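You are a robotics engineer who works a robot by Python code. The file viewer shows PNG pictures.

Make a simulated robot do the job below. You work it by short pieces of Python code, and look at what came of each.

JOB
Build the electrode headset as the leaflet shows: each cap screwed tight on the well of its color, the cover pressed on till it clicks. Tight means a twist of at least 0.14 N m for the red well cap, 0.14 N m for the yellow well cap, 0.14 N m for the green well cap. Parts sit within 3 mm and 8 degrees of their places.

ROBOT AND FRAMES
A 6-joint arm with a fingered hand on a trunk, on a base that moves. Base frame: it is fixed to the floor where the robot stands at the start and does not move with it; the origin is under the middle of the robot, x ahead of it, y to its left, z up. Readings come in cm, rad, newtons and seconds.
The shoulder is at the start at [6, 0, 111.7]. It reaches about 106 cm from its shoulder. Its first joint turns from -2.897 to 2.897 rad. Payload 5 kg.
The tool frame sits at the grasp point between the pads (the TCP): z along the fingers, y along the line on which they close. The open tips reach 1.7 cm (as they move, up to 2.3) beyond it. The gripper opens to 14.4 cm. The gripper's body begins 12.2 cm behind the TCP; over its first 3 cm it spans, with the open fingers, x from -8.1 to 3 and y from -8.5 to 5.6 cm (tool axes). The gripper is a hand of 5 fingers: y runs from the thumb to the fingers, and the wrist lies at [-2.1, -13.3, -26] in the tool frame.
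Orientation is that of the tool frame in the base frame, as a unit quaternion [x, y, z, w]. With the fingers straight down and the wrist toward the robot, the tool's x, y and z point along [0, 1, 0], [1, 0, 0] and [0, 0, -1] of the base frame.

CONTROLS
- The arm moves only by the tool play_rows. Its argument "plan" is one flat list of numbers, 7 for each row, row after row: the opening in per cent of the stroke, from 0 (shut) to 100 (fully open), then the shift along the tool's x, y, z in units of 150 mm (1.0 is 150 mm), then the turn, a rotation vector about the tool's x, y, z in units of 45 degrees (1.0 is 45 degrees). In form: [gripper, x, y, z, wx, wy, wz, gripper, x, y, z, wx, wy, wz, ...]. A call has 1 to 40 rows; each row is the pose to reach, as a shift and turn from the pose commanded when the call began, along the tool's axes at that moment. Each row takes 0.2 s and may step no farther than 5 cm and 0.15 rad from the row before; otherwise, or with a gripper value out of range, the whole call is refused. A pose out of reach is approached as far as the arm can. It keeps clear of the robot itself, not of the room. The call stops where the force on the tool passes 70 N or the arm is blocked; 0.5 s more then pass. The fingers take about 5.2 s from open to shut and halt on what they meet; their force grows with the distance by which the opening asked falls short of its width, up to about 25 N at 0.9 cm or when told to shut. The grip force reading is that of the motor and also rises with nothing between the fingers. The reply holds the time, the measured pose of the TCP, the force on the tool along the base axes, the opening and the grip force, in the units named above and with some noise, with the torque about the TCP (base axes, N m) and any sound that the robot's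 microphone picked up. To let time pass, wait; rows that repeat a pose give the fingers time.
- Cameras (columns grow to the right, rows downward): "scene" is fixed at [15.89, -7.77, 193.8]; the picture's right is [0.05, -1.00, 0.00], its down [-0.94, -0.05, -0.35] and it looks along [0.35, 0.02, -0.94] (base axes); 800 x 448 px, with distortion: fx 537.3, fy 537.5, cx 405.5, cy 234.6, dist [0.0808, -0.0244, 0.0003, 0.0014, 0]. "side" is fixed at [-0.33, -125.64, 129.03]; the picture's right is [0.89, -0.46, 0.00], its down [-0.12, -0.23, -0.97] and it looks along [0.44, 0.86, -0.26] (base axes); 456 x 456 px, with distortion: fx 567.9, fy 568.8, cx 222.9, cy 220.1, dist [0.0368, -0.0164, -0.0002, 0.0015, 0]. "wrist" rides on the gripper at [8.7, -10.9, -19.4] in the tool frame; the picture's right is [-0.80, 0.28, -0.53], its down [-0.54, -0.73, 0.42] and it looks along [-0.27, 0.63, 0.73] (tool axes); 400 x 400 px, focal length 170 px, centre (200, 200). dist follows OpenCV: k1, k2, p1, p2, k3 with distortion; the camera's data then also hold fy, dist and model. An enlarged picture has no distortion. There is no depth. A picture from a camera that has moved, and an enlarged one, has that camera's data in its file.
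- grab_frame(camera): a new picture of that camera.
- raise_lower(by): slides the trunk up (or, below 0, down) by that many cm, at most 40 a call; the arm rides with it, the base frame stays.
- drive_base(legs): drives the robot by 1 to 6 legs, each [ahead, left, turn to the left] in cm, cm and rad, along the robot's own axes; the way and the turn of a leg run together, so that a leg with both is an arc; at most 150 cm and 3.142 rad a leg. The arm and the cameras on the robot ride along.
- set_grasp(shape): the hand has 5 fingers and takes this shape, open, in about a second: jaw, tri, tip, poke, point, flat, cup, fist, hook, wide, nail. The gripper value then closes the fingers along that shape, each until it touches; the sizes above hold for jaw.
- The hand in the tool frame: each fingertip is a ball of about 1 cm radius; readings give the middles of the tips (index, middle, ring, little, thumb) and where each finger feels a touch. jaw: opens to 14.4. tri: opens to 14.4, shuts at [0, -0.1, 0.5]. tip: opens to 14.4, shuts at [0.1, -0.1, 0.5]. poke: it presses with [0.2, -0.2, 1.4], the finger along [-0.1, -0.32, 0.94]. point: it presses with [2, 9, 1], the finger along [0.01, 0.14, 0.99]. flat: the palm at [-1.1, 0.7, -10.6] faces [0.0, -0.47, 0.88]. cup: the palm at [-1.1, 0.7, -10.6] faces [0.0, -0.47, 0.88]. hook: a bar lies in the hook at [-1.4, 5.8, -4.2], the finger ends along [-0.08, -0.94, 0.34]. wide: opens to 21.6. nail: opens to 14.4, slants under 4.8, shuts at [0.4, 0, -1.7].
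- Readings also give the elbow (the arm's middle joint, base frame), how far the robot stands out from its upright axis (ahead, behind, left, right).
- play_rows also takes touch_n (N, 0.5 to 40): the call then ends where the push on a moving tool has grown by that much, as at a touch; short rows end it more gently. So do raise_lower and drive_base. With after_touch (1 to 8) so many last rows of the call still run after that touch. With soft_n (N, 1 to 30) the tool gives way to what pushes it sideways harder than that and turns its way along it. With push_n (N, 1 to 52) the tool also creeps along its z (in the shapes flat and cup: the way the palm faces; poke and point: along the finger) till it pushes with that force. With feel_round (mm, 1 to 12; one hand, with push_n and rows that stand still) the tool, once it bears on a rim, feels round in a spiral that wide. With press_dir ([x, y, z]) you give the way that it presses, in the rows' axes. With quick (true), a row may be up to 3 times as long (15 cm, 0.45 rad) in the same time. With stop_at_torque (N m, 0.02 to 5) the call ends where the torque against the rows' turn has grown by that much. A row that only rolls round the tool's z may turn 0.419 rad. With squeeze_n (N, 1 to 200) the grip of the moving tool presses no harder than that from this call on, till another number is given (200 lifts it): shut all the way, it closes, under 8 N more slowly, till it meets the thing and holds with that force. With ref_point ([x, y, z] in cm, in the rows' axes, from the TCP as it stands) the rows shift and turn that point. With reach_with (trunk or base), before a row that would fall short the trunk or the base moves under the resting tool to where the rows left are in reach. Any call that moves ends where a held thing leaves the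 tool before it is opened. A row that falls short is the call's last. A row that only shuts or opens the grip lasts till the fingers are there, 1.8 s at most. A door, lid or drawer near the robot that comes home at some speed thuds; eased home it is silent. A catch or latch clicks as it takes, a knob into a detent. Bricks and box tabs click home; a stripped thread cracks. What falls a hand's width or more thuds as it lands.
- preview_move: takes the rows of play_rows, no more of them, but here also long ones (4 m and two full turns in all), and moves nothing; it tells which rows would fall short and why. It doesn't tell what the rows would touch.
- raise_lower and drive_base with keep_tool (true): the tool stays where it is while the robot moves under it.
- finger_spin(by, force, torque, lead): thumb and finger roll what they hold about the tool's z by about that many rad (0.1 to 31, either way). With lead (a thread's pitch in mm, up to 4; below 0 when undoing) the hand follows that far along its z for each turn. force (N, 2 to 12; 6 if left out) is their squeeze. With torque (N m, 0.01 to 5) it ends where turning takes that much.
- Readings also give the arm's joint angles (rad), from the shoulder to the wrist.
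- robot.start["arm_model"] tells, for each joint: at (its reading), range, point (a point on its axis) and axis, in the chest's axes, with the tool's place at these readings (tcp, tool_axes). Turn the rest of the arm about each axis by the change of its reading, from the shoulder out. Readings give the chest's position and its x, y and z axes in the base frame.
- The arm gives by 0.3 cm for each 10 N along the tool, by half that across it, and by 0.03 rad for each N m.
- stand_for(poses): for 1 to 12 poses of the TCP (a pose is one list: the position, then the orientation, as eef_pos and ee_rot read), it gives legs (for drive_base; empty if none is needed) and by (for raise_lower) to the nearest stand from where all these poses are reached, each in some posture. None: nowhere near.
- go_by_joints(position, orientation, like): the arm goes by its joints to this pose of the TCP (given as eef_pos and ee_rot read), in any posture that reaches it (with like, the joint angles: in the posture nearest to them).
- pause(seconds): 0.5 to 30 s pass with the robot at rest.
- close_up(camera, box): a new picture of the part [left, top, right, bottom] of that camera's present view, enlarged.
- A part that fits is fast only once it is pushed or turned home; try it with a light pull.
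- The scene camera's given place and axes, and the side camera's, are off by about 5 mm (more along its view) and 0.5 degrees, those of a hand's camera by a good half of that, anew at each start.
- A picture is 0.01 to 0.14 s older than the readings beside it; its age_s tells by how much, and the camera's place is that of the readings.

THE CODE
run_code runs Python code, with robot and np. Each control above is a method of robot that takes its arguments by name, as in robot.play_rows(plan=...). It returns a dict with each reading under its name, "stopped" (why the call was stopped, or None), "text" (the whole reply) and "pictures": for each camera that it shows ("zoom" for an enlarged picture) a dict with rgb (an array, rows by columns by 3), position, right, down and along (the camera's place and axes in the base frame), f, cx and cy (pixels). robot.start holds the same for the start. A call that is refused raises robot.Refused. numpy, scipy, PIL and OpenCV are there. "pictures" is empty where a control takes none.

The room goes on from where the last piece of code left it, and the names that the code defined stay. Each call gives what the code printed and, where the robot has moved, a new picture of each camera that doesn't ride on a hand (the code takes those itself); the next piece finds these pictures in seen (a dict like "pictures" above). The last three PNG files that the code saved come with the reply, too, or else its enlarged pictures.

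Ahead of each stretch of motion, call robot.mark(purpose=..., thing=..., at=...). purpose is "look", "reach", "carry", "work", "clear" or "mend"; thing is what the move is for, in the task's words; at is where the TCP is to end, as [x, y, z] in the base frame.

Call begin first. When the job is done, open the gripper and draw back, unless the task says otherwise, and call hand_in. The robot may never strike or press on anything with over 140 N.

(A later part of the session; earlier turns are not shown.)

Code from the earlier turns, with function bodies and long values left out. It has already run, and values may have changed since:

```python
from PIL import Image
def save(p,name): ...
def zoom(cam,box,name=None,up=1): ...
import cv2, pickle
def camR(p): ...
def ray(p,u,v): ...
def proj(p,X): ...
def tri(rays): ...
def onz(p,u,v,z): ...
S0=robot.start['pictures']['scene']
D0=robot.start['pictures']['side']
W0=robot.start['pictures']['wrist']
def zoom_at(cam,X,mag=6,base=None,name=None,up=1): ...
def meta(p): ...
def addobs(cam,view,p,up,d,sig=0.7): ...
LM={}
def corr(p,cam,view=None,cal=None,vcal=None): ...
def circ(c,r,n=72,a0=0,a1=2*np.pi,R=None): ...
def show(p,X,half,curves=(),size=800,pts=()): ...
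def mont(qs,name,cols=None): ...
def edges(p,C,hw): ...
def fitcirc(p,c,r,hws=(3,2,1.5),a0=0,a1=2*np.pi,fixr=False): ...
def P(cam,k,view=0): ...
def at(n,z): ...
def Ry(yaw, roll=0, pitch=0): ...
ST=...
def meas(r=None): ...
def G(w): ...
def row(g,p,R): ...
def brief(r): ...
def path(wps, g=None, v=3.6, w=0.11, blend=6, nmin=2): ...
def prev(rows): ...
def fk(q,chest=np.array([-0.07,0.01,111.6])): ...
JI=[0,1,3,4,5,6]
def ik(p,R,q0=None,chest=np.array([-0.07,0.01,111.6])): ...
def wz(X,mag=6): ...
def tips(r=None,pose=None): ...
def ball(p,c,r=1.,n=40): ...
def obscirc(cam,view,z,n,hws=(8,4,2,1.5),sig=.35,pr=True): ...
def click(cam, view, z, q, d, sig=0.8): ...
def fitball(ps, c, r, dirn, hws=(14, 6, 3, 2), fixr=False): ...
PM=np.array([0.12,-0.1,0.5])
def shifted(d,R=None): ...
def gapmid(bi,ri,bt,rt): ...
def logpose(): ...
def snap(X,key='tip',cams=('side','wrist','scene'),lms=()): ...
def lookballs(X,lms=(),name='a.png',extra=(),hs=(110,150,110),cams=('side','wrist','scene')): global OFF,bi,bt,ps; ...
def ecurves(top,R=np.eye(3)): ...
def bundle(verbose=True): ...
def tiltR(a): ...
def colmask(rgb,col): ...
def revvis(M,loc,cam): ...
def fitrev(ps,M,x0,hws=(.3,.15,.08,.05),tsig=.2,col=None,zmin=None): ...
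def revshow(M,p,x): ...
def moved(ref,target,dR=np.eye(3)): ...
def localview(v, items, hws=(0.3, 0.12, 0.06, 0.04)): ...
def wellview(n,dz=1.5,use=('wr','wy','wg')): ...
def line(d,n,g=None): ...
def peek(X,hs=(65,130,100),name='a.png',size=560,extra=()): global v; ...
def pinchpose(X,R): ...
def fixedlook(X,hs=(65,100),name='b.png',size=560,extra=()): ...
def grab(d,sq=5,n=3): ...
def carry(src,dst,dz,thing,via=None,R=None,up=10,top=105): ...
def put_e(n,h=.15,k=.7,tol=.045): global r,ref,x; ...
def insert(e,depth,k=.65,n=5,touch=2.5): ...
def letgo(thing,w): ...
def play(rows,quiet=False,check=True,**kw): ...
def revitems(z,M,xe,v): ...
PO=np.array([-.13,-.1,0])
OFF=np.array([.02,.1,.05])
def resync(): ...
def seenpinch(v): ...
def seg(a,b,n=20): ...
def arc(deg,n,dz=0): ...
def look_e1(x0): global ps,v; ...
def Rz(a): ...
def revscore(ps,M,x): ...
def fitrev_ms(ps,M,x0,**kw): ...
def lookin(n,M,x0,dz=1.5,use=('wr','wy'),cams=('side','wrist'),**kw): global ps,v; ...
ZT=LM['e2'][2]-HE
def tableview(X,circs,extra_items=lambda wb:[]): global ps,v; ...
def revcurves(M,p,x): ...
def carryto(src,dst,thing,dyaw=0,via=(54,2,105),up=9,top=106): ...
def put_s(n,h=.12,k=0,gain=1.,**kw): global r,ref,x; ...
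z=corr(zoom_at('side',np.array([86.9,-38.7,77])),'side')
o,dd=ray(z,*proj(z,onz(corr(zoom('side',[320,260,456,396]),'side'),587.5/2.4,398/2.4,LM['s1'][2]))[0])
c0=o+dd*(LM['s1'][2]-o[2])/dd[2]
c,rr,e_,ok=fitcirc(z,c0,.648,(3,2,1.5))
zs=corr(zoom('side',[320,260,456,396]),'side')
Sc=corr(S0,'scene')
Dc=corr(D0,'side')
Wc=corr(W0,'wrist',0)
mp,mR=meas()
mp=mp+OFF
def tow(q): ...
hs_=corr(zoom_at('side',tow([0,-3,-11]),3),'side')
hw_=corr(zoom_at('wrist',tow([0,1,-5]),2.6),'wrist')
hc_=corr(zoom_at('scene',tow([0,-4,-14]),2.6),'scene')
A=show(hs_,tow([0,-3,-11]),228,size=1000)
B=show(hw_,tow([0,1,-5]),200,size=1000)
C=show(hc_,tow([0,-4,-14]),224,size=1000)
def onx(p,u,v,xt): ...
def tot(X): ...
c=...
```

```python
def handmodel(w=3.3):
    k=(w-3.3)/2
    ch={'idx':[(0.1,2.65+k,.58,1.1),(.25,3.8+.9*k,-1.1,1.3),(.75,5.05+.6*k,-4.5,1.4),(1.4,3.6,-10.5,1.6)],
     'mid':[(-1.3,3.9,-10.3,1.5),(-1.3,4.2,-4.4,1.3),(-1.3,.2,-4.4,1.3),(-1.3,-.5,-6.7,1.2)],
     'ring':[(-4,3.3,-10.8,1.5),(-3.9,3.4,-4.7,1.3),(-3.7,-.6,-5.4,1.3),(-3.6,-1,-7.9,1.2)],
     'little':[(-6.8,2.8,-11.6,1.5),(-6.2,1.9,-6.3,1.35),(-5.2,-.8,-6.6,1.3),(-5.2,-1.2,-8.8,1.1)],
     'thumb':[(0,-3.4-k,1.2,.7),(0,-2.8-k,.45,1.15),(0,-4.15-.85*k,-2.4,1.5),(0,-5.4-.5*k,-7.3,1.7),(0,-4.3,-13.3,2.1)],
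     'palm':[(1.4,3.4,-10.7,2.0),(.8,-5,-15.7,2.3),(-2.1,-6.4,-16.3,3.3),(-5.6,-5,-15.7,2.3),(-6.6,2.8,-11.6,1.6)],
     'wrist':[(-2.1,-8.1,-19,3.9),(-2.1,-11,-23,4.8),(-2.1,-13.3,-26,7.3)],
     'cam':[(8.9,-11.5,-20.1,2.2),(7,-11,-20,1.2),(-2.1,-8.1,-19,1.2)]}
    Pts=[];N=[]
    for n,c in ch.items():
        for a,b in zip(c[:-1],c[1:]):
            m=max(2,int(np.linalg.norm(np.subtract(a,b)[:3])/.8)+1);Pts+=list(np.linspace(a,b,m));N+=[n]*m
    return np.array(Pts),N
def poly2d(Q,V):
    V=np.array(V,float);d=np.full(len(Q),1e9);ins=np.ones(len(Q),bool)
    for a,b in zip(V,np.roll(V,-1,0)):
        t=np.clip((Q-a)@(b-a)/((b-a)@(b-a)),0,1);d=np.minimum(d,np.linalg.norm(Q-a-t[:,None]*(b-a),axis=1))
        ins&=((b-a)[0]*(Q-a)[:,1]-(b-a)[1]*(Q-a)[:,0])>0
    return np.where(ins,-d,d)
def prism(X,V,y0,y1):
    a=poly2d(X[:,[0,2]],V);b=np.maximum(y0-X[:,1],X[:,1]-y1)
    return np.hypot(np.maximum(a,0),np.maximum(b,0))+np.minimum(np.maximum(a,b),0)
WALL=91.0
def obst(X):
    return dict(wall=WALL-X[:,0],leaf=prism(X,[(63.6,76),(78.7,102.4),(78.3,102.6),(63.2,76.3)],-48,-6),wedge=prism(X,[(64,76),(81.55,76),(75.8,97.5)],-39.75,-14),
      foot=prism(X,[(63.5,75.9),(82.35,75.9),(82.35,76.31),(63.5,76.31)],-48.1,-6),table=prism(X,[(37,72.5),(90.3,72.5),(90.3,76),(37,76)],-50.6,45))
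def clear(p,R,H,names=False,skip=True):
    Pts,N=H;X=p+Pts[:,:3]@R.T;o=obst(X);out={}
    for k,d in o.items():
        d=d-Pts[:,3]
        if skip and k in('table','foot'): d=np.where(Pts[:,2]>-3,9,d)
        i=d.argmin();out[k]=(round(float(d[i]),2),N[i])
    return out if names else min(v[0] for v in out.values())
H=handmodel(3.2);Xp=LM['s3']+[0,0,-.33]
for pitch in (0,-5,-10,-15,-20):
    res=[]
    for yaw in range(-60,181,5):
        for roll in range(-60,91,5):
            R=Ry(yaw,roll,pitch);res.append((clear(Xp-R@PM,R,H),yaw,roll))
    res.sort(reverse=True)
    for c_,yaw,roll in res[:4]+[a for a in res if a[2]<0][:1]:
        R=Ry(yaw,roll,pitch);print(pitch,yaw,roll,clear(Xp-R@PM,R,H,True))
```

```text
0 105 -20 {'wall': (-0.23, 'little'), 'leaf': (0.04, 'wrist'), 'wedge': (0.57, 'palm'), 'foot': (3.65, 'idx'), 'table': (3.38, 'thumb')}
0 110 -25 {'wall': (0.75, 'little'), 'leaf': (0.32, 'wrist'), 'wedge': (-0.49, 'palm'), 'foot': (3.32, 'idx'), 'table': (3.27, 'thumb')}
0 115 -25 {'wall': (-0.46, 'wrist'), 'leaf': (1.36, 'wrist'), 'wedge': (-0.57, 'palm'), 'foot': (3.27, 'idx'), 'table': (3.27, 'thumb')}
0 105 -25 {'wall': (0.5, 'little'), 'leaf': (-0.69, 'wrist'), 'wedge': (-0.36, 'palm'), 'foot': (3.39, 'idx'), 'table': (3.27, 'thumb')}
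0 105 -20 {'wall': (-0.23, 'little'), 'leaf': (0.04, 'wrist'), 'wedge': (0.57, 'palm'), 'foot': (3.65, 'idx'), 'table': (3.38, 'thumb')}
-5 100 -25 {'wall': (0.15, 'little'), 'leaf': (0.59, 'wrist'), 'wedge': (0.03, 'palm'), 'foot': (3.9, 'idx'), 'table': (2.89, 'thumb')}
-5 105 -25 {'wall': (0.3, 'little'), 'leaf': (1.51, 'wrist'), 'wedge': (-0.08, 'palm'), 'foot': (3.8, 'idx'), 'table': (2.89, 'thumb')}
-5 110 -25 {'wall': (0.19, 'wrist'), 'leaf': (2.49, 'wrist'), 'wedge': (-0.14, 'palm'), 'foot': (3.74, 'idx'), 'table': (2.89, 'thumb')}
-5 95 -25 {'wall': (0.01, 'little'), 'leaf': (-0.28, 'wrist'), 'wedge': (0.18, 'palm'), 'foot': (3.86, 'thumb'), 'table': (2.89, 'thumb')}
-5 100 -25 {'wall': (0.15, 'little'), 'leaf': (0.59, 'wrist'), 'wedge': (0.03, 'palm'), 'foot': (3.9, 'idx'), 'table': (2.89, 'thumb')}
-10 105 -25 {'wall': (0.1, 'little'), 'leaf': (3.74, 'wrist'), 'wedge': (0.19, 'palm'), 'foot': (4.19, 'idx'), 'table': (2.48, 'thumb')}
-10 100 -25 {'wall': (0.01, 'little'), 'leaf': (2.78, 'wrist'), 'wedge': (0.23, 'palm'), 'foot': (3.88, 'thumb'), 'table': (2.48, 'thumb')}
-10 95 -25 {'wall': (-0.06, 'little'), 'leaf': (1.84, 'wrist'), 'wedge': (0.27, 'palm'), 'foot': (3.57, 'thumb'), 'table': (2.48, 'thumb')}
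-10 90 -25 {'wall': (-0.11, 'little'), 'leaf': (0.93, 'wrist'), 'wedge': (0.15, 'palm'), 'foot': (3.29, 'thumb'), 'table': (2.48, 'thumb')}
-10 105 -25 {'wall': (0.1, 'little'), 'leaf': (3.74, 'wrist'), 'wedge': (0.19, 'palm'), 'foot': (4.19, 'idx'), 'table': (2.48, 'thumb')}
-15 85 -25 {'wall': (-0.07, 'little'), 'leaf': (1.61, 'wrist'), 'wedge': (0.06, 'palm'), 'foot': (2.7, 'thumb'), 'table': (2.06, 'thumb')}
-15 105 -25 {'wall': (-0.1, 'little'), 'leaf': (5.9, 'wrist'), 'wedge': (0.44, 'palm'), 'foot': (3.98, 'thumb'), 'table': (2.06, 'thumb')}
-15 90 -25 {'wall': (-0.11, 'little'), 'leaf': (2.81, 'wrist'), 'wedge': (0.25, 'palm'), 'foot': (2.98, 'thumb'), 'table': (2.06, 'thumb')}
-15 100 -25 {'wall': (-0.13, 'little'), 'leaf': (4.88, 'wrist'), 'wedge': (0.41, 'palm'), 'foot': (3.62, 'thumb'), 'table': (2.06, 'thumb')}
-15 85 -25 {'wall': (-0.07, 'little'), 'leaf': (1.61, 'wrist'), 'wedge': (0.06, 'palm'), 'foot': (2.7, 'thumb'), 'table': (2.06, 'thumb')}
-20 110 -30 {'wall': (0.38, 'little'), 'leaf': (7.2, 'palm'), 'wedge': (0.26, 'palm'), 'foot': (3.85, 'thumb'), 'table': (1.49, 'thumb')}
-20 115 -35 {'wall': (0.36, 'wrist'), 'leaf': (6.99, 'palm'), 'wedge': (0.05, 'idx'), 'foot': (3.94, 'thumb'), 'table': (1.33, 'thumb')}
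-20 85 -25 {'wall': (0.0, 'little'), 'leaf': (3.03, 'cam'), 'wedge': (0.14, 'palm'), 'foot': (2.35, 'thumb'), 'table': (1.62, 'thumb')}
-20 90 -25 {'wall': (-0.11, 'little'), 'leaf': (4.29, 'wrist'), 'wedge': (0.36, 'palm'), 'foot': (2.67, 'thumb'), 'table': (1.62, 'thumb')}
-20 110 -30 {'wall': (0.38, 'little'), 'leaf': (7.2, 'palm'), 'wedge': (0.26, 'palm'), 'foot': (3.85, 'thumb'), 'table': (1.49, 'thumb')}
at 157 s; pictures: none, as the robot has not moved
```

```python
zq=corr(zoom('scene',[610,195,743,270]),'scene')
col=zq['rgb'][:,395:405].astype(float).mean((1,2)); gq=np.gradient(col)
print([(i,round(gq[i],1)) for i in range(2,446) if abs(gq[i])>2 and abs(gq[i])>=abs(gq[i-1]) and abs(gq[i])>=abs(gq[i+1])])
Image.fromarray(zq['rgb']).save('a.png')
zt=corr(zoom_at('side',np.array([84,-40,80.])),'side'); Q=show(zt,[84,-40,80.],228,[seg(np.array([81.55,-39.75,76]),np.array([75.8,-39.75,97.5]),30)],1000); mont([Q],'b.png')
H=handmodel(2.8);H[0][:,3]=np.minimum(H[0][:,3],5.3)
for yaw,roll in [(115,-22),(120,-25),(125,-30),(130,-40),(135,-55),(140,-65),(145,-70),(150,-70),(155,-80),(160,-80),(-20,45),(-25,45),(-30,45),(-35,45),(-25,55)]:
    R=Ry(yaw,roll,0);print(yaw,roll,clear(Xp-R@PM,R,H,True))
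for dy in (-2,-3,-4,-5,-6,-7):
    res=[]
    for yaw in range(-60,181,5):
        for roll in range(-80,61,5):
            R=Ry(yaw,roll,-2);res.append((clear(Xp+[0,dy,0]-R@PM,R,H),yaw,roll))
    res.sort(reverse=True);print(dy,res[:3],[a for a in res if a[2]>0][:1])
```

```text
[(152, np.float64(-8.9)), (155, np.float64(-27.4)), (158, np.float64(6.5)), (161, np.float64(14.1)), (163, np.float64(-13.3)), (254, np.float64(13.8))]
115 -22 {'wall': (0.31, 'wrist'), 'leaf': (2.8, 'wrist'), 'wedge': (-0.05, 'palm'), 'foot': (3.41, 'idx'), 'table': (3.34, 'thumb')}
120 -25 {'wall': (0.15, 'wrist'), 'leaf': (3.37, 'wrist'), 'wedge': (-0.61, 'palm'), 'foot': (3.25, 'idx'), 'table': (3.27, 'thumb')}
125 -30 {'wall': (0.5, 'wrist'), 'leaf': (4.05, 'wrist'), 'wedge': (-1.37, 'palm'), 'foot': (3.04, 'idx'), 'table': (3.13, 'thumb')}
130 -40 {'wall': (1.02, 'thumb'), 'leaf': (5.49, 'wrist'), 'wedge': (-1.67, 'idx'), 'foot': (2.55, 'idx'), 'table': (2.77, 'thumb')}
135 -55 {'wall': (0.78, 'thumb'), 'leaf': (6.27, 'palm'), 'wedge': (-2.02, 'idx'), 'foot': (1.66, 'idx'), 'table': (1.97, 'idx')}
140 -65 {'wall': (0.62, 'thumb'), 'leaf': (5.92, 'palm'), 'wedge': (-1.81, 'idx'), 'foot': (0.99, 'idx'), 'table': (1.3, 'idx')}
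145 -70 {'wall': (0.49, 'thumb'), 'leaf': (6.18, 'palm'), 'wedge': (-1.55, 'idx'), 'foot': (0.64, 'idx'), 'table': (0.95, 'idx')}
150 -70 {'wall': (-0.57, 'wrist'), 'leaf': (6.64, 'palm'), 'wedge': (-1.05, 'idx'), 'foot': (0.64, 'idx'), 'table': (0.95, 'idx')}
155 -80 {'wall': (-2.3, 'wrist'), 'leaf': (7.39, 'palm'), 'wedge': (-0.82, 'idx'), 'foot': (-0.25, 'palm'), 'table': (0.06, 'palm')}
160 -80 {'wall': (-4.82, 'wrist'), 'leaf': (8.06, 'palm'), 'wedge': (-0.41, 'idx'), 'foot': (-0.24, 'palm'), 'table': (0.06, 'palm')}
-20 45 {'wall': (-0.95, 'idx'), 'leaf': (-1.26, 'cam'), 'wedge': (-0.01, 'thumb'), 'foot': (1.2, 'little'), 'table': (0.37, 'little')}
-25 45 {'wall': (-0.53, 'idx'), 'leaf': (-2.34, 'wrist'), 'wedge': (-0.39, 'thumb'), 'foot': (0.92, 'little'), 'table': (0.37, 'little')}
-30 45 {'wall': (-0.09, 'idx'), 'leaf': (-3.7, 'wrist'), 'wedge': (-0.82, 'thumb'), 'foot': (0.63, 'little'), 'table': (0.37, 'little')}
-35 45 {'wall': (0.37, 'idx'), 'leaf': (-3.85, 'wrist'), 'wedge': (-1.25, 'thumb'), 'foot': (0.31, 'little'), 'table': (0.37, 'little')}
-25 55 {'wall': (-0.26, 'idx'), 'leaf': (-1.11, 'cam'), 'wedge': (-0.41, 'thumb'), 'foot': (-0.5, 'little'), 'table': (-1.25, 'little')}
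-2 [(0.08, 145, -60), (0.08, 145, -65), (0.07, 145, -70)] [(-0.45, -25, 50)]
-3 [(0.57, 140, -65), (0.57, 140, -70), (0.56, 140, -60)] [(-0.27, -25, 50)]
-4 [(0.84, 135, -45), (0.81, 135, -50), (0.79, 135, -55)] [(0.14, -30, 50)]
-5 [(1.15, 125, -50), (1.13, 125, -55), (1.1, 125, -60)] [(0.42, -35, 50)]
-6 [(1.45, 120, -35), (1.41, 120, -40), (1.41, 115, -30)] [(0.47, -35, 50)]
-7 [(1.89, 110, -35), (1.78, 110, -40), (1.76, 105, -35)] [(0.74, -40, 50)]
at 157 s; pictures: a.png, b.png
```

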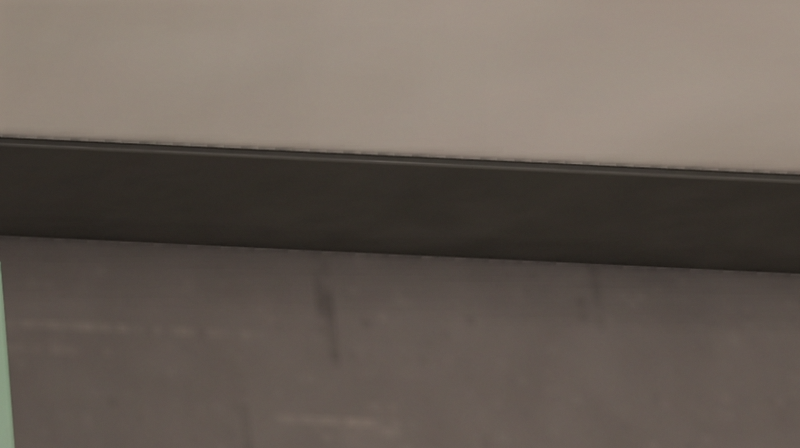

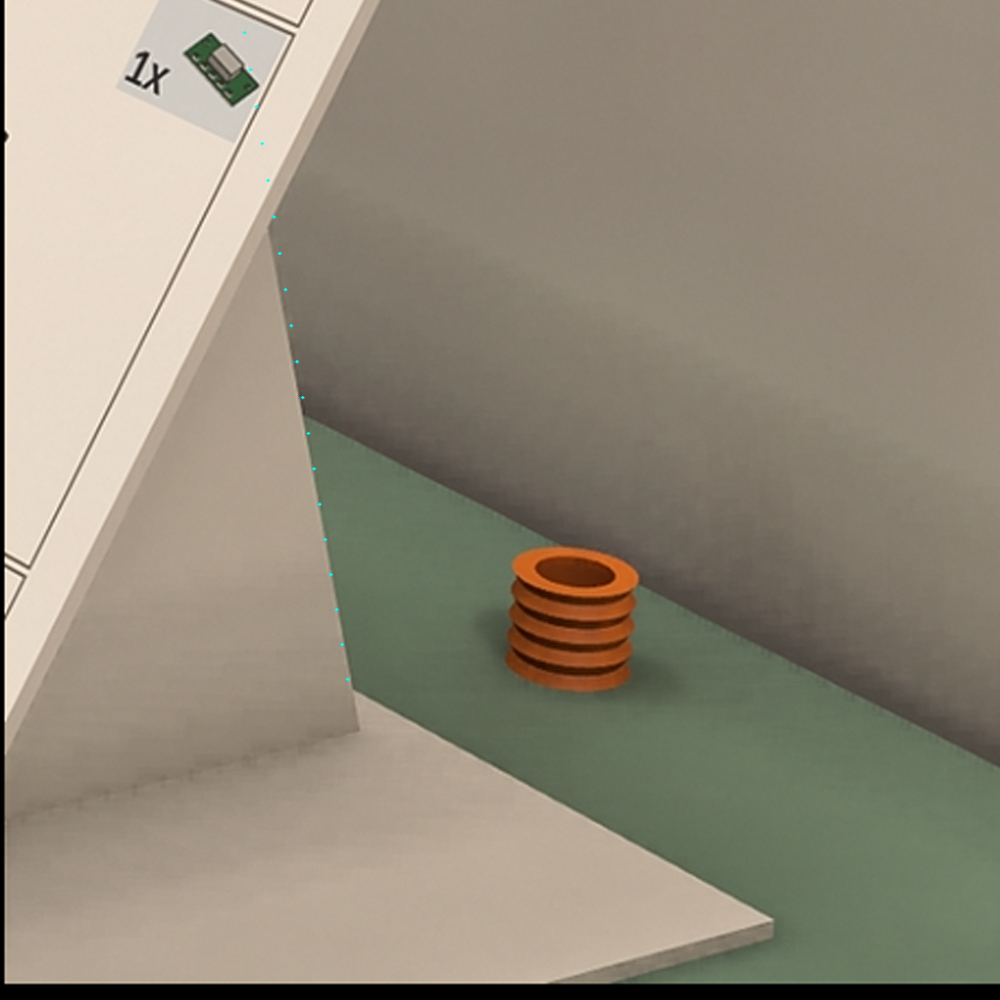

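```python
a=onz(zq,400,254,0);o,d=ray(zq,400,163);b=o+d*(a[0]-o[0])/d[0];print(a,b,onz(zq,400,153,b[2]))
WALL=90.5
def Hm(w):
    H=handmodel(w);H[0][:,3]=np.minimum(H[0][:,3],5.5);return H
Hc=Hm(.6);IDX=np.array([.1,1.15,.58])
for pitch in (-24,-28,-32):
    res=[]
    for yaw in range(50,140,5):
        for roll in range(-70,1,5):
            R=Ry(yaw,roll,pitch);res.append((clear(LM['s3']+[0,0,.7]-R@IDX,R,Hc),yaw,roll))
    res.sort(reverse=True)
    for c_,yaw,roll in res[:3]+[a for a in res if a[1]==90][:1]+[a for a in res if a[1]==80][:1]:
        R=Ry(yaw,roll,pitch);p_=LM['s3']+[0,0,.7]-R@IDX;print(pitch,yaw,roll,clear(p_,R,Hc,True),'wrist',p_+R@[-2.1,-13.3,-26])
Ho=Hm(3.5)
for X2 in ([86.9,-46.5],[85.5,-46.5],[84.5,-46.5]):
    res=[];X2=np.r_[X2,Xp[2]]
    for yaw in range(-60,150,5):
        for roll in range(-70,50,5):
            R=Ry(yaw,roll,-2);res.append((clear(X2-R@PM,R,Ho),yaw,roll))
    res.sort(reverse=True);print(X2,res[:5],[a for a in res if a[1]==90][:1],[a for a in res if a[2]>=0][:3])
```

```text
[  90.822 -103.392    0.   ] [ 90.822 -96.72   14.821] [ 91.457 -96.795  14.821]
-24 125 -50 {'wall': (0.85, 'thumb'), 'leaf': (7.25, 'palm'), 'wedge': (0.85, 'idx'), 'foot': (3.99, 'idx'), 'table': (1.37, 'thumb')} wrist [ 83.336 -66.815  89.681]
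-24 120 -45 {'wall': (0.76, 'little'), 'leaf': (7.05, 'palm'), 'wedge': (0.9, 'idx'), 'foot': (4.07, 'thumb'), 'table': (1.59, 'thumb')} wrist [ 82.716 -66.1    91.124]
-24 130 -55 {'wall': (0.65, 'thumb'), 'leaf': (7.57, 'palm'), 'wedge': (0.85, 'idx'), 'foot': (3.68, 'idx'), 'table': (1.14, 'thumb')} wrist [ 84.136 -67.488  88.107]
-24 90 -30 {'wall': (0.23, 'little'), 'leaf': (4.47, 'palm'), 'wedge': (-0.17, 'palm'), 'foot': (2.79, 'thumb'), 'table': (2.12, 'thumb')} wrist [ 75.522 -61.891  94.567]
-24 80 -25 {'wall': (-0.01, 'little'), 'leaf': (3.33, 'palm'), 'wedge': (0.2, 'palm'), 'foot': (2.54, 'thumb'), 'table': (2.25, 'thumb')} wrist [ 73.748 -60.297  95.39 ]
-28 115 -45 {'wall': (1.02, 'little'), 'leaf': (6.9, 'palm'), 'wedge': (0.84, 'idx'), 'foot': (3.36, 'thumb'), 'table': (1.23, 'thumb')} wrist [ 80.712 -66.388  89.595]
-28 120 -50 {'wall': (1.09, 'thumb'), 'leaf': (7.06, 'palm'), 'wedge': (0.76, 'idx'), 'foot': (3.3, 'thumb'), 'table': (1.02, 'thumb')} wrist [ 81.283 -67.034  88.2  ]
-28 125 -55 {'wall': (0.88, 'thumb'), 'leaf': (7.31, 'palm'), 'wedge': (0.73, 'idx'), 'foot': (3.23, 'thumb'), 'table': (0.79, 'thumb')} wrist [ 82.013 -67.652  86.679]
-28 90 -30 {'wall': (0.23, 'little'), 'leaf': (4.99, 'palm'), 'wedge': (0.15, 'palm'), 'foot': (2.51, 'thumb'), 'table': (1.74, 'thumb')} wrist [ 75.522 -62.962  92.923]
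-28 80 -25 {'wall': (0.09, 'little'), 'leaf': (3.78, 'palm'), 'wedge': (0.28, 'palm'), 'foot': (2.2, 'thumb'), 'table': (1.87, 'thumb')} wrist [ 73.552 -61.408  93.718]
-32 115 -45 {'wall': (0.8, 'little'), 'leaf': (7.14, 'palm'), 'wedge': (1.14, 'idx'), 'foot': (3.05, 'thumb'), 'table': (0.86, 'thumb')} wrist [ 81.019 -67.045  88.012]
-32 105 -40 {'wall': (0.74, 'little'), 'leaf': (6.71, 'palm'), 'wedge': (0.85, 'idx'), 'foot': (2.62, 'thumb'), 'table': (1.05, 'thumb')} wrist [ 78.189 -65.848  89.22 ]
-32 110 -45 {'wall': (1.16, 'little'), 'leaf': (6.76, 'palm'), 'wedge': (0.72, 'idx'), 'foot': (2.56, 'thumb'), 'table': (0.86, 'thumb')} wrist [ 78.586 -66.425  88.012]
-32 90 -30 {'wall': (0.23, 'little'), 'leaf': (5.47, 'palm'), 'wedge': (0.58, 'palm'), 'foot': (2.23, 'thumb'), 'table': (1.36, 'thumb')} wrist [ 75.522 -63.915  91.207]
-32 80 -25 {'wall': (0.19, 'little'), 'leaf': (4.21, 'cam'), 'wedge': (0.39, 'palm'), 'foot': (1.88, 'thumb'), 'table': (1.48, 'thumb')} wrist [ 73.377 -62.4    91.971]
[ 86.9   -46.5    77.381] [(1.77, 100, -40), (1.59, 95, -40), (1.57, 100, -45), (1.5, 105, -40), (1.46, 105, -45)] [(1.31, 90, -40)] [(-0.05, -40, 45), (-0.12, -40, 40), (-0.34, -35, 45)]
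[ 85.5   -46.5    77.381] [(2.34, 115, -45), (2.3, 115, -40), (2.22, 120, -30), (2.18, 120, -35), (2.18, 115, -35)] [(1.28, 90, -30)] [(1.12, -40, 45), (1.06, -35, 45), (1.0, -35, 40)]
[ 84.5   -46.5    77.381] [(2.85, 125, -35), (2.7, 125, -40), (2.69, 130, -40), (2.65, 120, -40), (2.59, 120, -35)] [(1.04, 90, -20)] [(1.78, -35, 45), (1.76, -30, 45), (1.68, -35, 40)]
at 157 s; pictures: none, as the robot has not moved
```

```python
WALL=91.3;Ho=Hm(3.2)
res=[]
for yaw in range(96,124,3):
    for roll in np.arange(-30,-16,1.):
        R=Ry(yaw,roll,-4);res.append((clear(Xp-R@PM,R,Ho),yaw,roll))
res.sort(reverse=True)
for c_,yaw,roll in res[:6]:
    R=Ry(yaw,roll,-4);print(yaw,roll,clear(Xp-R@PM,R,Ho,True))
Rg=Ry(104,-23,-4);Rf1=Ry(112,-42,-26);Rf2=Ry(102,-36,-2)
poses=[(Xp-Rg@PM,Rg),(Xp+[-1,-18,4]-Rg@PM,Rg),(LM['s3']+[0,0,.7]-Rf1@IDX,Rf1),(Xp+[0,-7.5,0]-Rf2@PM,Rf2)]
def armclear(q,ch):
    _,_,pts=fk(q,ch);X=np.linspace(pts[4],pts[5],15);return round(min(d.min() for d in obst(X).values())-4.6,1)
for bx,by in [(8,-62),(11,-68),(13,-72)]:
    for cz in (83.7,95,105,115):
        ch=np.array([bx,by,cz]);print(bx,by,cz)
        for p_,R_ in poses:
            sols=[]
            for s in ([0,1,0,1,0,1.5,-2.5],[0,1,0,1,1,1.5,2.8],[0,1,0,1,-2,-1.5,0]):
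                q,e=ik(p_,R_,s,ch)
                if e<.05: sols.append((q[JI].round(2).tolist(),armclear(q,ch)))
            print('    ',sols)
```

```text
111 -22.0 {'wall': (0.45, 'little'), 'leaf': (3.41, 'wrist'), 'wedge': (0.32, 'palm'), 'foot': (3.79, 'idx'), 'table': (3.04, 'thumb')}
108 -22.0 {'wall': (0.32, 'little'), 'leaf': (2.8, 'wrist'), 'wedge': (0.37, 'palm'), 'foot': (3.83, 'idx'), 'table': (3.04, 'thumb')}
111 -21.0 {'wall': (0.31, 'little'), 'leaf': (3.57, 'wrist'), 'wedge': (0.51, 'palm'), 'foot': (3.83, 'idx'), 'table': (3.06, 'thumb')}
105 -23.0 {'wall': (0.35, 'little'), 'leaf': (2.06, 'wrist'), 'wedge': (0.24, 'palm'), 'foot': (3.83, 'idx'), 'table': (3.01, 'thumb')}
102 -23.0 {'wall': (0.24, 'little'), 'leaf': (1.46, 'wrist'), 'wedge': (0.31, 'palm'), 'foot': (3.88, 'idx'), 'table': (3.01, 'thumb')}
99 -24.0 {'wall': (0.29, 'little'), 'leaf': (0.72, 'wrist'), 'wedge': (0.21, 'palm'), 'foot': (3.9, 'idx'), 'table': (2.99, 'thumb')}
8 -62 83.7
     [([-0.1, 0.79, 0.98, 0.41, 1.45, -2.5], np.float64(3.2)), ([-0.1, 0.79, 0.98, -1.9, -1.45, 1.48], np.float64(3.2))]
     [([0.17, 0.76, 0.93, 0.27, 1.77, -2.75], np.float64(5.2)), ([0.17, 0.76, 0.93, -1.78, -1.77, 1.49], np.float64(5.2))]
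     [([0.06, 0.79, 1.24, -1.29, -1.58, 0.95], np.float64(6.4))]
     [([0.02, 0.58, 1.36, 0.67, 1.2, -2.81], np.float64(10.3)), ([0.02, 0.58, 1.36, -1.82, -1.2, 0.99], np.float64(10.3))]
8 -62 95
     [([-0.1, 0.88, 1.11, 0.55, 1.27, -2.61], np.float64(3.2)), ([-0.1, 0.88, 1.11, -1.89, -1.27, 1.23], np.float64(3.2))]
     [([0.17, 0.82, 1.1, 0.39, 1.56, -2.84], np.float64(5.2)), ([0.17, 0.82, 1.1, -1.84, -1.56, 1.22], np.float64(5.2))]
     [([0.06, 0.95, 1.25, 0.98, 1.54, 2.99], np.float64(6.4)), ([0.06, 0.95, 1.25, -1.26, -1.54, 0.75], np.float64(6.4))]
     [([0.02, 0.71, 1.45, 0.84, 1.07, -3.0], np.float64(10.3)), ([0.02, 0.71, 1.45, -1.73, -1.07, 0.72], np.float64(10.3))]
8 -62 105
     [([-0.1, 1.01, 1.12, 0.66, 1.16, -2.72], np.float64(3.3)), ([-0.1, 1.01, 1.12, -1.85, -1.16, 1.05], np.float64(3.3))]
     [([0.17, 0.94, 1.15, 0.48, 1.42, -2.92], np.float64(5.2)), ([0.17, 0.94, 1.15, -1.85, -1.42, 1.03], np.float64(5.2))]
     [([0.06, 1.14, 1.18, 1.02, 1.52, 2.88], np.float64(6.4)), ([0.06, 1.14, 1.18, -1.23, -1.52, 0.63], np.float64(6.4))]
     [([0.02, 0.87, 1.44, -1.63, -1.0, 0.51], np.float64(10.3))]
8 -62 115
     [([-0.1, 1.2, 1.05, 0.75, 1.09, -2.81], np.float64(3.3)), ([-0.1, 1.2, 1.05, -1.81, -1.09, 0.92], np.float64(3.3))]
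     [([0.17, 1.11, 1.11, 0.56, 1.32, -2.99], np.float64(5.2)), ([0.17, 1.11, 1.11, -1.84, -1.32, 0.89], np.float64(5.2))]
     [([0.06, 1.37, 1.02, 1.05, 1.51, 2.82], np.float64(6.4)), ([0.06, 1.37, 1.02, -1.21, -1.51, 0.56], np.float64(6.4))]
     [([0.02, 1.07, 1.37, 1.1, 0.96, 2.97], np.float64(10.3)), ([0.02, 1.07, 1.37, -1.54, -0.96, 0.34], np.float64(10.3))]
11 -68 83.7
     [([-0.19, 0.71, 1.11, 0.47, 1.32, -2.43], np.float64(3.4)), ([-0.19, 0.71, 1.11, -1.93, -1.32, 1.46], np.float64(3.4))]
     [([0.08, 0.62, 1.16, 0.35, 1.61, -2.69], np.float64(5.2)), ([0.08, 0.62, 1.16, -1.84, -1.61, 1.41], np.float64(5.2))]
     [([-0.04, 0.7, 1.39, -1.28, -1.46, 0.85], np.float64(6.4))]
     [([-0.08, 0.5, 1.49, 0.74, 1.07, -2.76], np.float64(10.3)), ([-0.08, 0.5, 1.49, -1.83, -1.07, 0.96], np.float64(10.3))]
11 -68 95
     [([-0.19, 0.81, 1.23, 0.62, 1.15, -2.56], np.float64(3.4)), ([-0.19, 0.81, 1.23, -1.89, -1.15, 1.21], np.float64(3.4))]
     [([0.08, 0.7, 1.3, 0.48, 1.41, -2.8], np.float64(5.2)), ([0.08, 0.7, 1.3, -1.86, -1.41, 1.15], np.float64(5.2))]
     [([-0.04, 0.87, 1.4, 1.1, 1.44, 2.96], np.float64(6.4)), ([-0.04, 0.87, 1.4, -1.22, -1.44, 0.65], np.float64(6.4))]
     [([-0.08, 0.64, 1.57, 0.94, 0.95, -2.98], np.float64(10.3)), ([-0.08, 0.64, 1.57, -1.7, -0.95, 0.67], np.float64(10.3))]
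11 -68 105
     [([-0.19, 0.95, 1.24, 0.75, 1.04, -2.69], np.float64(3.4)), ([-0.19, 0.95, 1.24, -1.83, -1.04, 1.01], np.float64(3.4))]
     [([0.08, 0.83, 1.35, 0.59, 1.28, -2.9], np.float64(5.2)), ([0.08, 0.83, 1.35, -1.84, -1.28, 0.96], np.float64(5.2))]
     [([-0.04, 1.06, 1.34, 1.15, 1.43, 2.83], np.float64(6.4)), ([-0.04, 1.06, 1.34, -1.17, -1.43, 0.51], np.float64(6.4))]
     [([-0.08, 0.81, 1.57, -1.56, -0.9, 0.43], np.float64(10.3))]
11 -68 115
     [([-0.19, 1.13, 1.18, 0.86, 0.98, -2.8], np.float64(3.5)), ([-0.19, 1.13, 1.18, -1.76, -0.98, 0.86], np.float64(3.5))]
     [([0.08, 1.0, 1.31, 0.69, 1.19, -3.0], np.float64(5.2)), ([0.08, 1.01, 1.31, -1.8, -1.19, 0.79], np.float64(5.2))]
     [([-0.04, 1.29, 1.19, 1.18, 1.43, 2.75], np.float64(6.4)), ([-0.04, 1.29, 1.19, -1.14, -1.43, 0.43], np.float64(6.4))]
     [([-0.08, 1.01, 1.49, 1.26, 0.87, 2.92], np.float64(10.3)), ([-0.08, 1.01, 1.49, -1.43, -0.87, 0.24], np.float64(10.3))]
13 -72 83.7
     [([-0.25, 0.67, 1.17, 0.5, 1.24, -2.37], np.float64(3.5)), ([-0.25, 0.67, 1.17, -1.96, -1.24, 1.46], np.float64(3.5))]
     [([0.02, 0.55, 1.27, 0.4, 1.51, -2.64], np.float64(5.2)), ([0.02, 0.55, 1.27, -1.86, -1.51, 1.38], np.float64(5.2))]
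     [([-0.1, 0.66, 1.47, -1.26, -1.38, 0.8], np.float64(6.4))]
     [([-0.16, 0.46, 1.55, 0.78, 0.99, -2.71], np.float64(10.3)), ([-0.16, 0.46, 1.55, -1.84, -0.99, 0.96], np.float64(10.3))]
13 -72 95
     [([-0.25, 0.78, 1.28, 0.66, 1.08, -2.52], np.float64(3.5)), ([-0.25, 0.78, 1.28, -1.9, -1.08, 1.2], np.float64(3.5))]
     [([0.02, 0.64, 1.41, 0.54, 1.33, -2.76], np.float64(5.2)), ([0.02, 0.64, 1.41, -1.86, -1.33, 1.12], np.float64(5.2))]
     [([-0.1, 0.83, 1.48, 1.18, 1.37, 2.95], np.float64(6.4)), ([-0.1, 0.83, 1.48, -1.18, -1.37, 0.59], np.float64(6.4))]
     [([-0.16, 0.6, 1.63, 1.01, 0.88, -2.96], np.float64(10.3)), ([-0.16, 0.61, 1.63, -1.67, -0.88, 0.64], np.float64(10.3))]
13 -72 105
     [([-0.25, 0.92, 1.3, 0.81, 0.97, -2.66], np.float64(3.5)), ([-0.25, 0.92, 1.3, -1.82, -0.97, 1.0], np.float64(3.5))]
     [([0.02, 0.78, 1.45, 0.66, 1.2, -2.88], np.float64(5.2)), ([0.02, 0.78, 1.45, -1.83, -1.2, 0.92], np.float64(5.2))]
     [([-0.1, 1.02, 1.42, 1.23, 1.38, 2.81], np.float64(6.4)), ([-0.1, 1.02, 1.42, -1.13, -1.38, 0.45], np.float64(6.4))]
     [([-0.16, 0.78, 1.63, -1.5, -0.83, 0.38], np.float64(10.3))]
13 -72 115
     [([-0.25, 1.11, 1.23, 0.93, 0.91, -2.79], np.float64(3.6)), ([-0.26, 1.11, 1.23, -1.73, -0.91, 0.83], np.float64(3.6))]
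     [([0.02, 0.95, 1.42, 0.77, 1.11, -3.0], np.float64(5.2)), ([0.02, 0.95, 1.42, -1.77, -1.11, 0.74], np.float64(5.2))]
     [([-0.1, 1.25, 1.28, 1.27, 1.39, 2.71], np.float64(6.4)), ([-0.1, 1.25, 1.28, -1.09, -1.39, 0.36], np.float64(6.4))]
     [([-0.16, 0.98, 1.56, 1.37, 0.82, 2.89], np.float64(10.3)), ([-0.16, 0.99, 1.56, -1.35, -0.82, 0.17], np.float64(10.3))]
at 157 s; pictures: none, as the robot has not moved
```

```python
robot.mark(purpose='reach',thing='spring',at=list(Xp-Rg@PM))
r=robot.drive_base(legs=[[7,-62,0]]); ST['r']=r; print(r['text']); resync()
```

```text
clock: 160.3
eef_pos: [62.11, -44.65, 109.66]
ee_rot: [0.709, 0.705, 0.008, 0.011]
ft_force: [-0.2, 0.0, -0.4]
wrist_torque: [-0.02, -0.03, -0.03]
grip_width: 3.19
gripper_force: 0.1
shape: tri
fingertips: [[1.32, 2.6, 0.58], [-1.3, 2.77, 0.61], [-3.5, -1.02, -7.86], [-5.07, -1.3, -8.75], [-0.02, -2.79, 0.53]]
joint angles: [-0.349, -0.122, 0.0, 1.388, -0.658, 1.473, -0.072]
elbow: [12.24, -59.54, 119.31]
trunk travel left (down, up): [-24.6, 34.4]
robot x, y, heading: [6.6, -59.09, -0.005]
stands out: [63.4, 31.9, 31.9, 31.9]
chest position: [6.73, -59.35, 83.68]
chest axes: [[1.0, -0.0047, -0.0005], [0.0047, 1.0, -0.0009], [0.0005, 0.0009, 1.0]]
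at 160 s; pictures: scene, side
```

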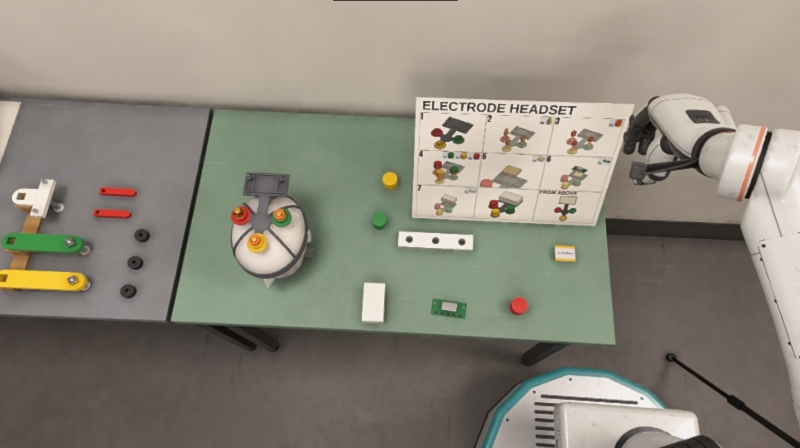

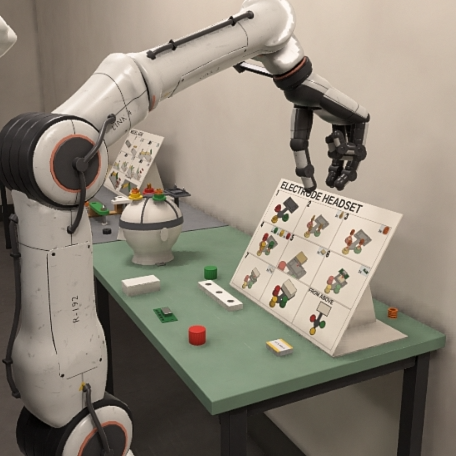

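```python
pin=tableview(LM['cr'],('cr','rh3','rh2','rh1','cg')); print(pin-(meas()[0]+meas()[1]@PM))
Rg=Ry(108,-22.3,-4)
def pp(X,R): return pinchpose(np.array(X,float),R)
wps=[pp([68,-60,100],Ry(45,-8,-2)),pp([80,-60,85],Ry(95,-22,-4)),pp([85.8,-49.5,81],Rg)]
rows=path(wps,g=G(3.3),v=3,w=.1,blend=7);print(len(rows))
ch=np.array(ST['r']['chest position']);q=ST['r']['joint angles']
for i,(g,p_,R_) in enumerate(rows):
    q,e=ik(p_,R_,q,ch)
    if i%2==0 or i==len(rows)-1: print(i,p_.round(1),q[JI].round(2),round(e,1),{k:v_[0] for k,v_ in clear(p_-PO,R_,handmodel(max(3.3,14-.5*i)),True,False).items()},armclear(q,ch))
prev(rows);
```

```text
view [-0.034 -0.036  0.036] [ 0.189 -0.054 -0.033] [38, 70] 0.25
[-0.002  0.045 -0.083]
25
0 [ 62.2 -45.  109.5] [-0.33 -0.13  1.4  -0.63  1.46 -0.1 ] 0.0 {'wall': 19.14, 'leaf': 9.22, 'wedge': 12.67, 'foot': 31.7, 'table': 31.32} 38.6
2 [ 63.1 -47.4 108. ] [-0.23 -0.15  1.46 -0.48  1.36 -0.29] 0.0 {'wall': 18.78, 'leaf': 8.12, 'wedge': 12.05, 'foot': 30.33, 'table': 29.85} 37.6
4 [ 64.5 -51.2 105.8] [-0.08 -0.14  1.51 -0.23  1.29 -0.65] 0.0 {'wall': 18.19, 'leaf': 6.47, 'wedge': 11.77, 'foot': 28.11, 'table': 27.73} 35.7
6 [ 66.  -55.  103.5] [ 0.07 -0.09  1.52 -0.03  1.29 -1.04] 0.0 {'wall': 17.81, 'leaf': 5.81, 'wedge': 12.6, 'foot': 26.06, 'table': 26.16} 33.4
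8 [ 67.6 -58.2 101.1] [ 0.17 -0.02  1.5   0.11  1.35 -1.4 ] 0.0 {'wall': 16.91, 'leaf': 5.96, 'wedge': 13.54, 'foot': 24.13, 'table': 23.96} 30.8
10 [ 69.7 -59.8  98.3] [ 0.23  0.07  1.48  0.21  1.4  -1.7 ] 0.0 {'wall': 14.93, 'leaf': 5.79, 'wedge': 13.75, 'foot': 21.79, 'table': 21.43} 27.9
12 [ 72.3 -60.1  95.1] [ 0.25  0.17  1.45  0.29  1.44 -1.98] 0.0 {'wall': 12.8, 'leaf': 4.88, 'wedge': 12.91, 'foot': 18.85, 'table': 18.37} 24.6
14 [ 74.9 -60.1  91.8] [ 0.26  0.28  1.39  0.33  1.5  -2.24] 0.0 {'wall': 10.56, 'leaf': 4.44, 'wedge': 12.7, 'foot': 15.9, 'table': 15.25} 21.0
16 [ 77.4 -60.   88.5] [ 0.27  0.41  1.3   0.33  1.59 -2.48] 0.0 {'wall': 8.5, 'leaf': 5.22, 'wedge': 13.08, 'foot': 13.15, 'table': 12.23} 17.0
18 [ 80.1 -58.5  85.6] [ 0.24  0.55  1.18  0.31  1.67 -2.65] 0.0 {'wall': 6.38, 'leaf': 5.62, 'wedge': 12.18, 'foot': 10.17, 'table': 9.15} 12.9
20 [ 82.7 -54.7  83.5] [ 0.18  0.68  1.02  0.28  1.74 -2.71] 0.0 {'wall': 4.04, 'leaf': 3.95, 'wedge': 9.1, 'foot': 6.54, 'table': 6.07} 8.6
22 [ 84.8 -50.9  82. ] [ 0.12  0.8   0.86  0.24  1.8  -2.73] 0.0 {'wall': 2.14, 'leaf': 3.91, 'wedge': 6.16, 'foot': 4.59, 'table': 4.54} 5.2
24 [ 85.6 -49.6  81.5] [ 0.1   0.85  0.79  0.23  1.83 -2.73] 0.0 {'wall': 1.19, 'leaf': 4.56, 'wedge': 5.19, 'foot': 4.4, 'table': 3.87} 4.0
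every row is in reach
fingertips at the last pose, as now bent (base frame): [[84.0, -47.5, 80.7], [86.2, -46.7, 81.7], [86.4, -51.2, 90.1], [87.6, -51.1, 91.5], [86.7, -52.3, 80.9]]
at 160 s; pictures: scene, side, a.png
```

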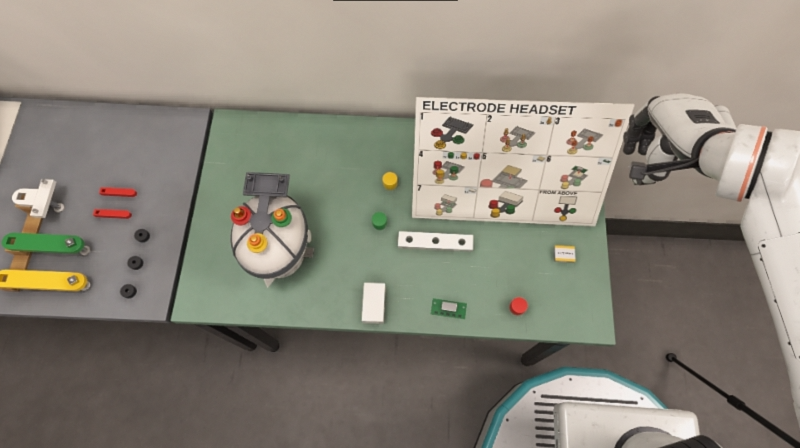

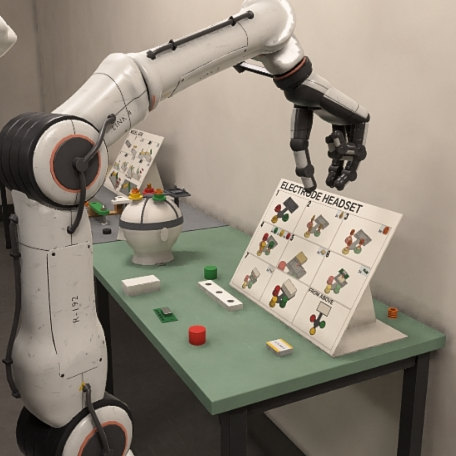

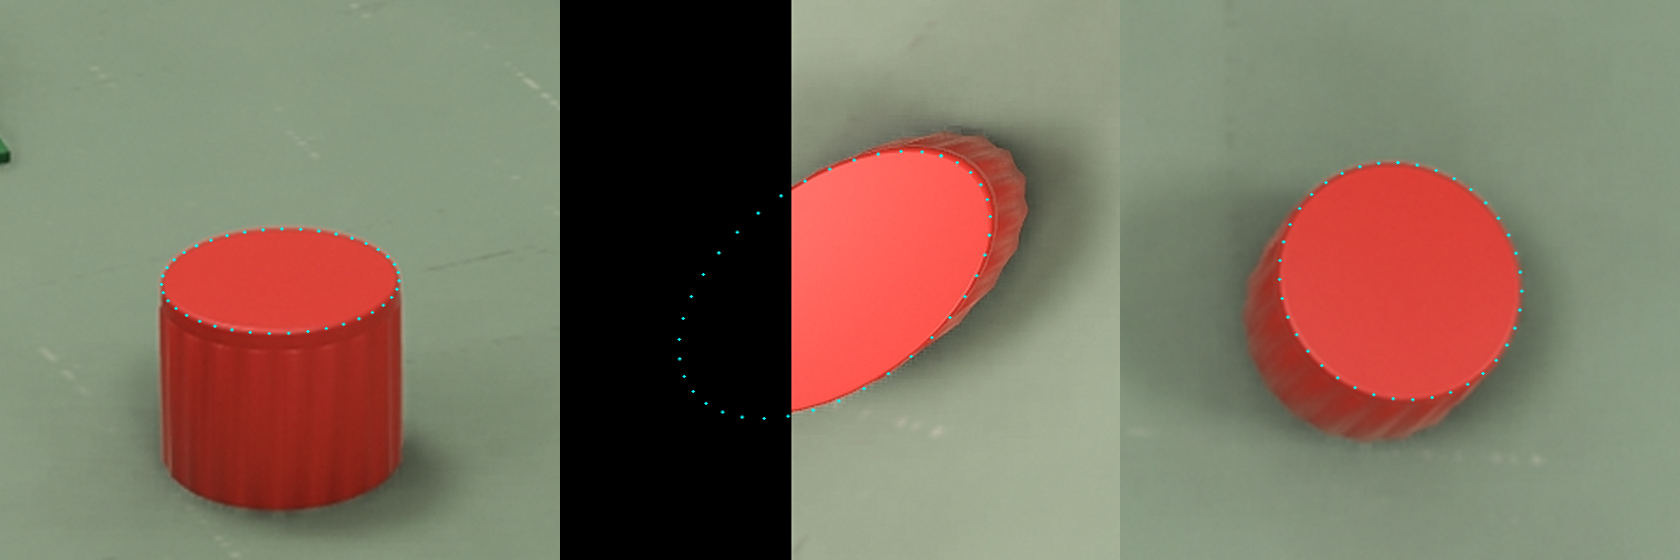

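```python
r=robot.set_grasp(shape='tip'); ST['r']=r; ST['g']=100
wps=[pp([68,-60,100],Ry(45,-8,-2)),pp([79,-60,85],Ry(95,-22,-4)),pp([84.6,-51,81],Rg)]
rows=path(wps,g=G(3.3),v=3,w=.1,blend=7)
r=play(rows+[rows[-1]]); print(r['fingertips'])
def handcurves(p,w=3.3):
    mp,mR=meas();Pts,N=handmodel(w);return [ball(p,mp+OFF+mR@a[:3],min(a[3],5.3),24) for a in Pts[::3]]
def cornerlook():
    w=corr(robot.grab_frame(camera='wrist')['pictures']['wrist'],'wrist');mp,mR=meas()
    s=corr(zoom_at('side',mp+[-3,-5,12],2.4),'side');c=corr(zoom_at('scene',mp+[-6,-12,22],3),'scene')
    mont([cv2.resize(w['rgb'],(900,900),interpolation=cv2.INTER_CUBIC),show(s,mp+[-3,-5,12],228,size=900)],'a.png')
    mont([show(c,mp+[-6,-12,22],224,size=800,pts=[mp+OFF+mR@[-2.1,-13.3,-26]])],'b.png'); return s,c
s_,c_=cornerlook()
```

```text
t 167.6 pos [84.48, -51.21, 81.62] q [-0.145, 0.97, 0.062, 0.187] F [0.2, -0.9, -0.4] T [0.04, 0.0, 0.01] w 3.78 gf 0.2 stopped None
  tips [[0.87, 2.63, 0.66], [-0.04, -2.85, 0.55]] q [0.119, 0.796, 0.0, 0.867, 0.232, 1.815, -2.763] {"joints allow a turn about the tool's z of": [1.745, -0.175]}
[[0.87, 2.63, 0.66], [-2.0, -0.5, -6.66], [-3.46, -0.99, -7.76], [-5.14, -1.26, -8.76], [-0.04, -2.85, 0.55]]
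at 168 s; pictures: scene, side, a.png, b.png
```

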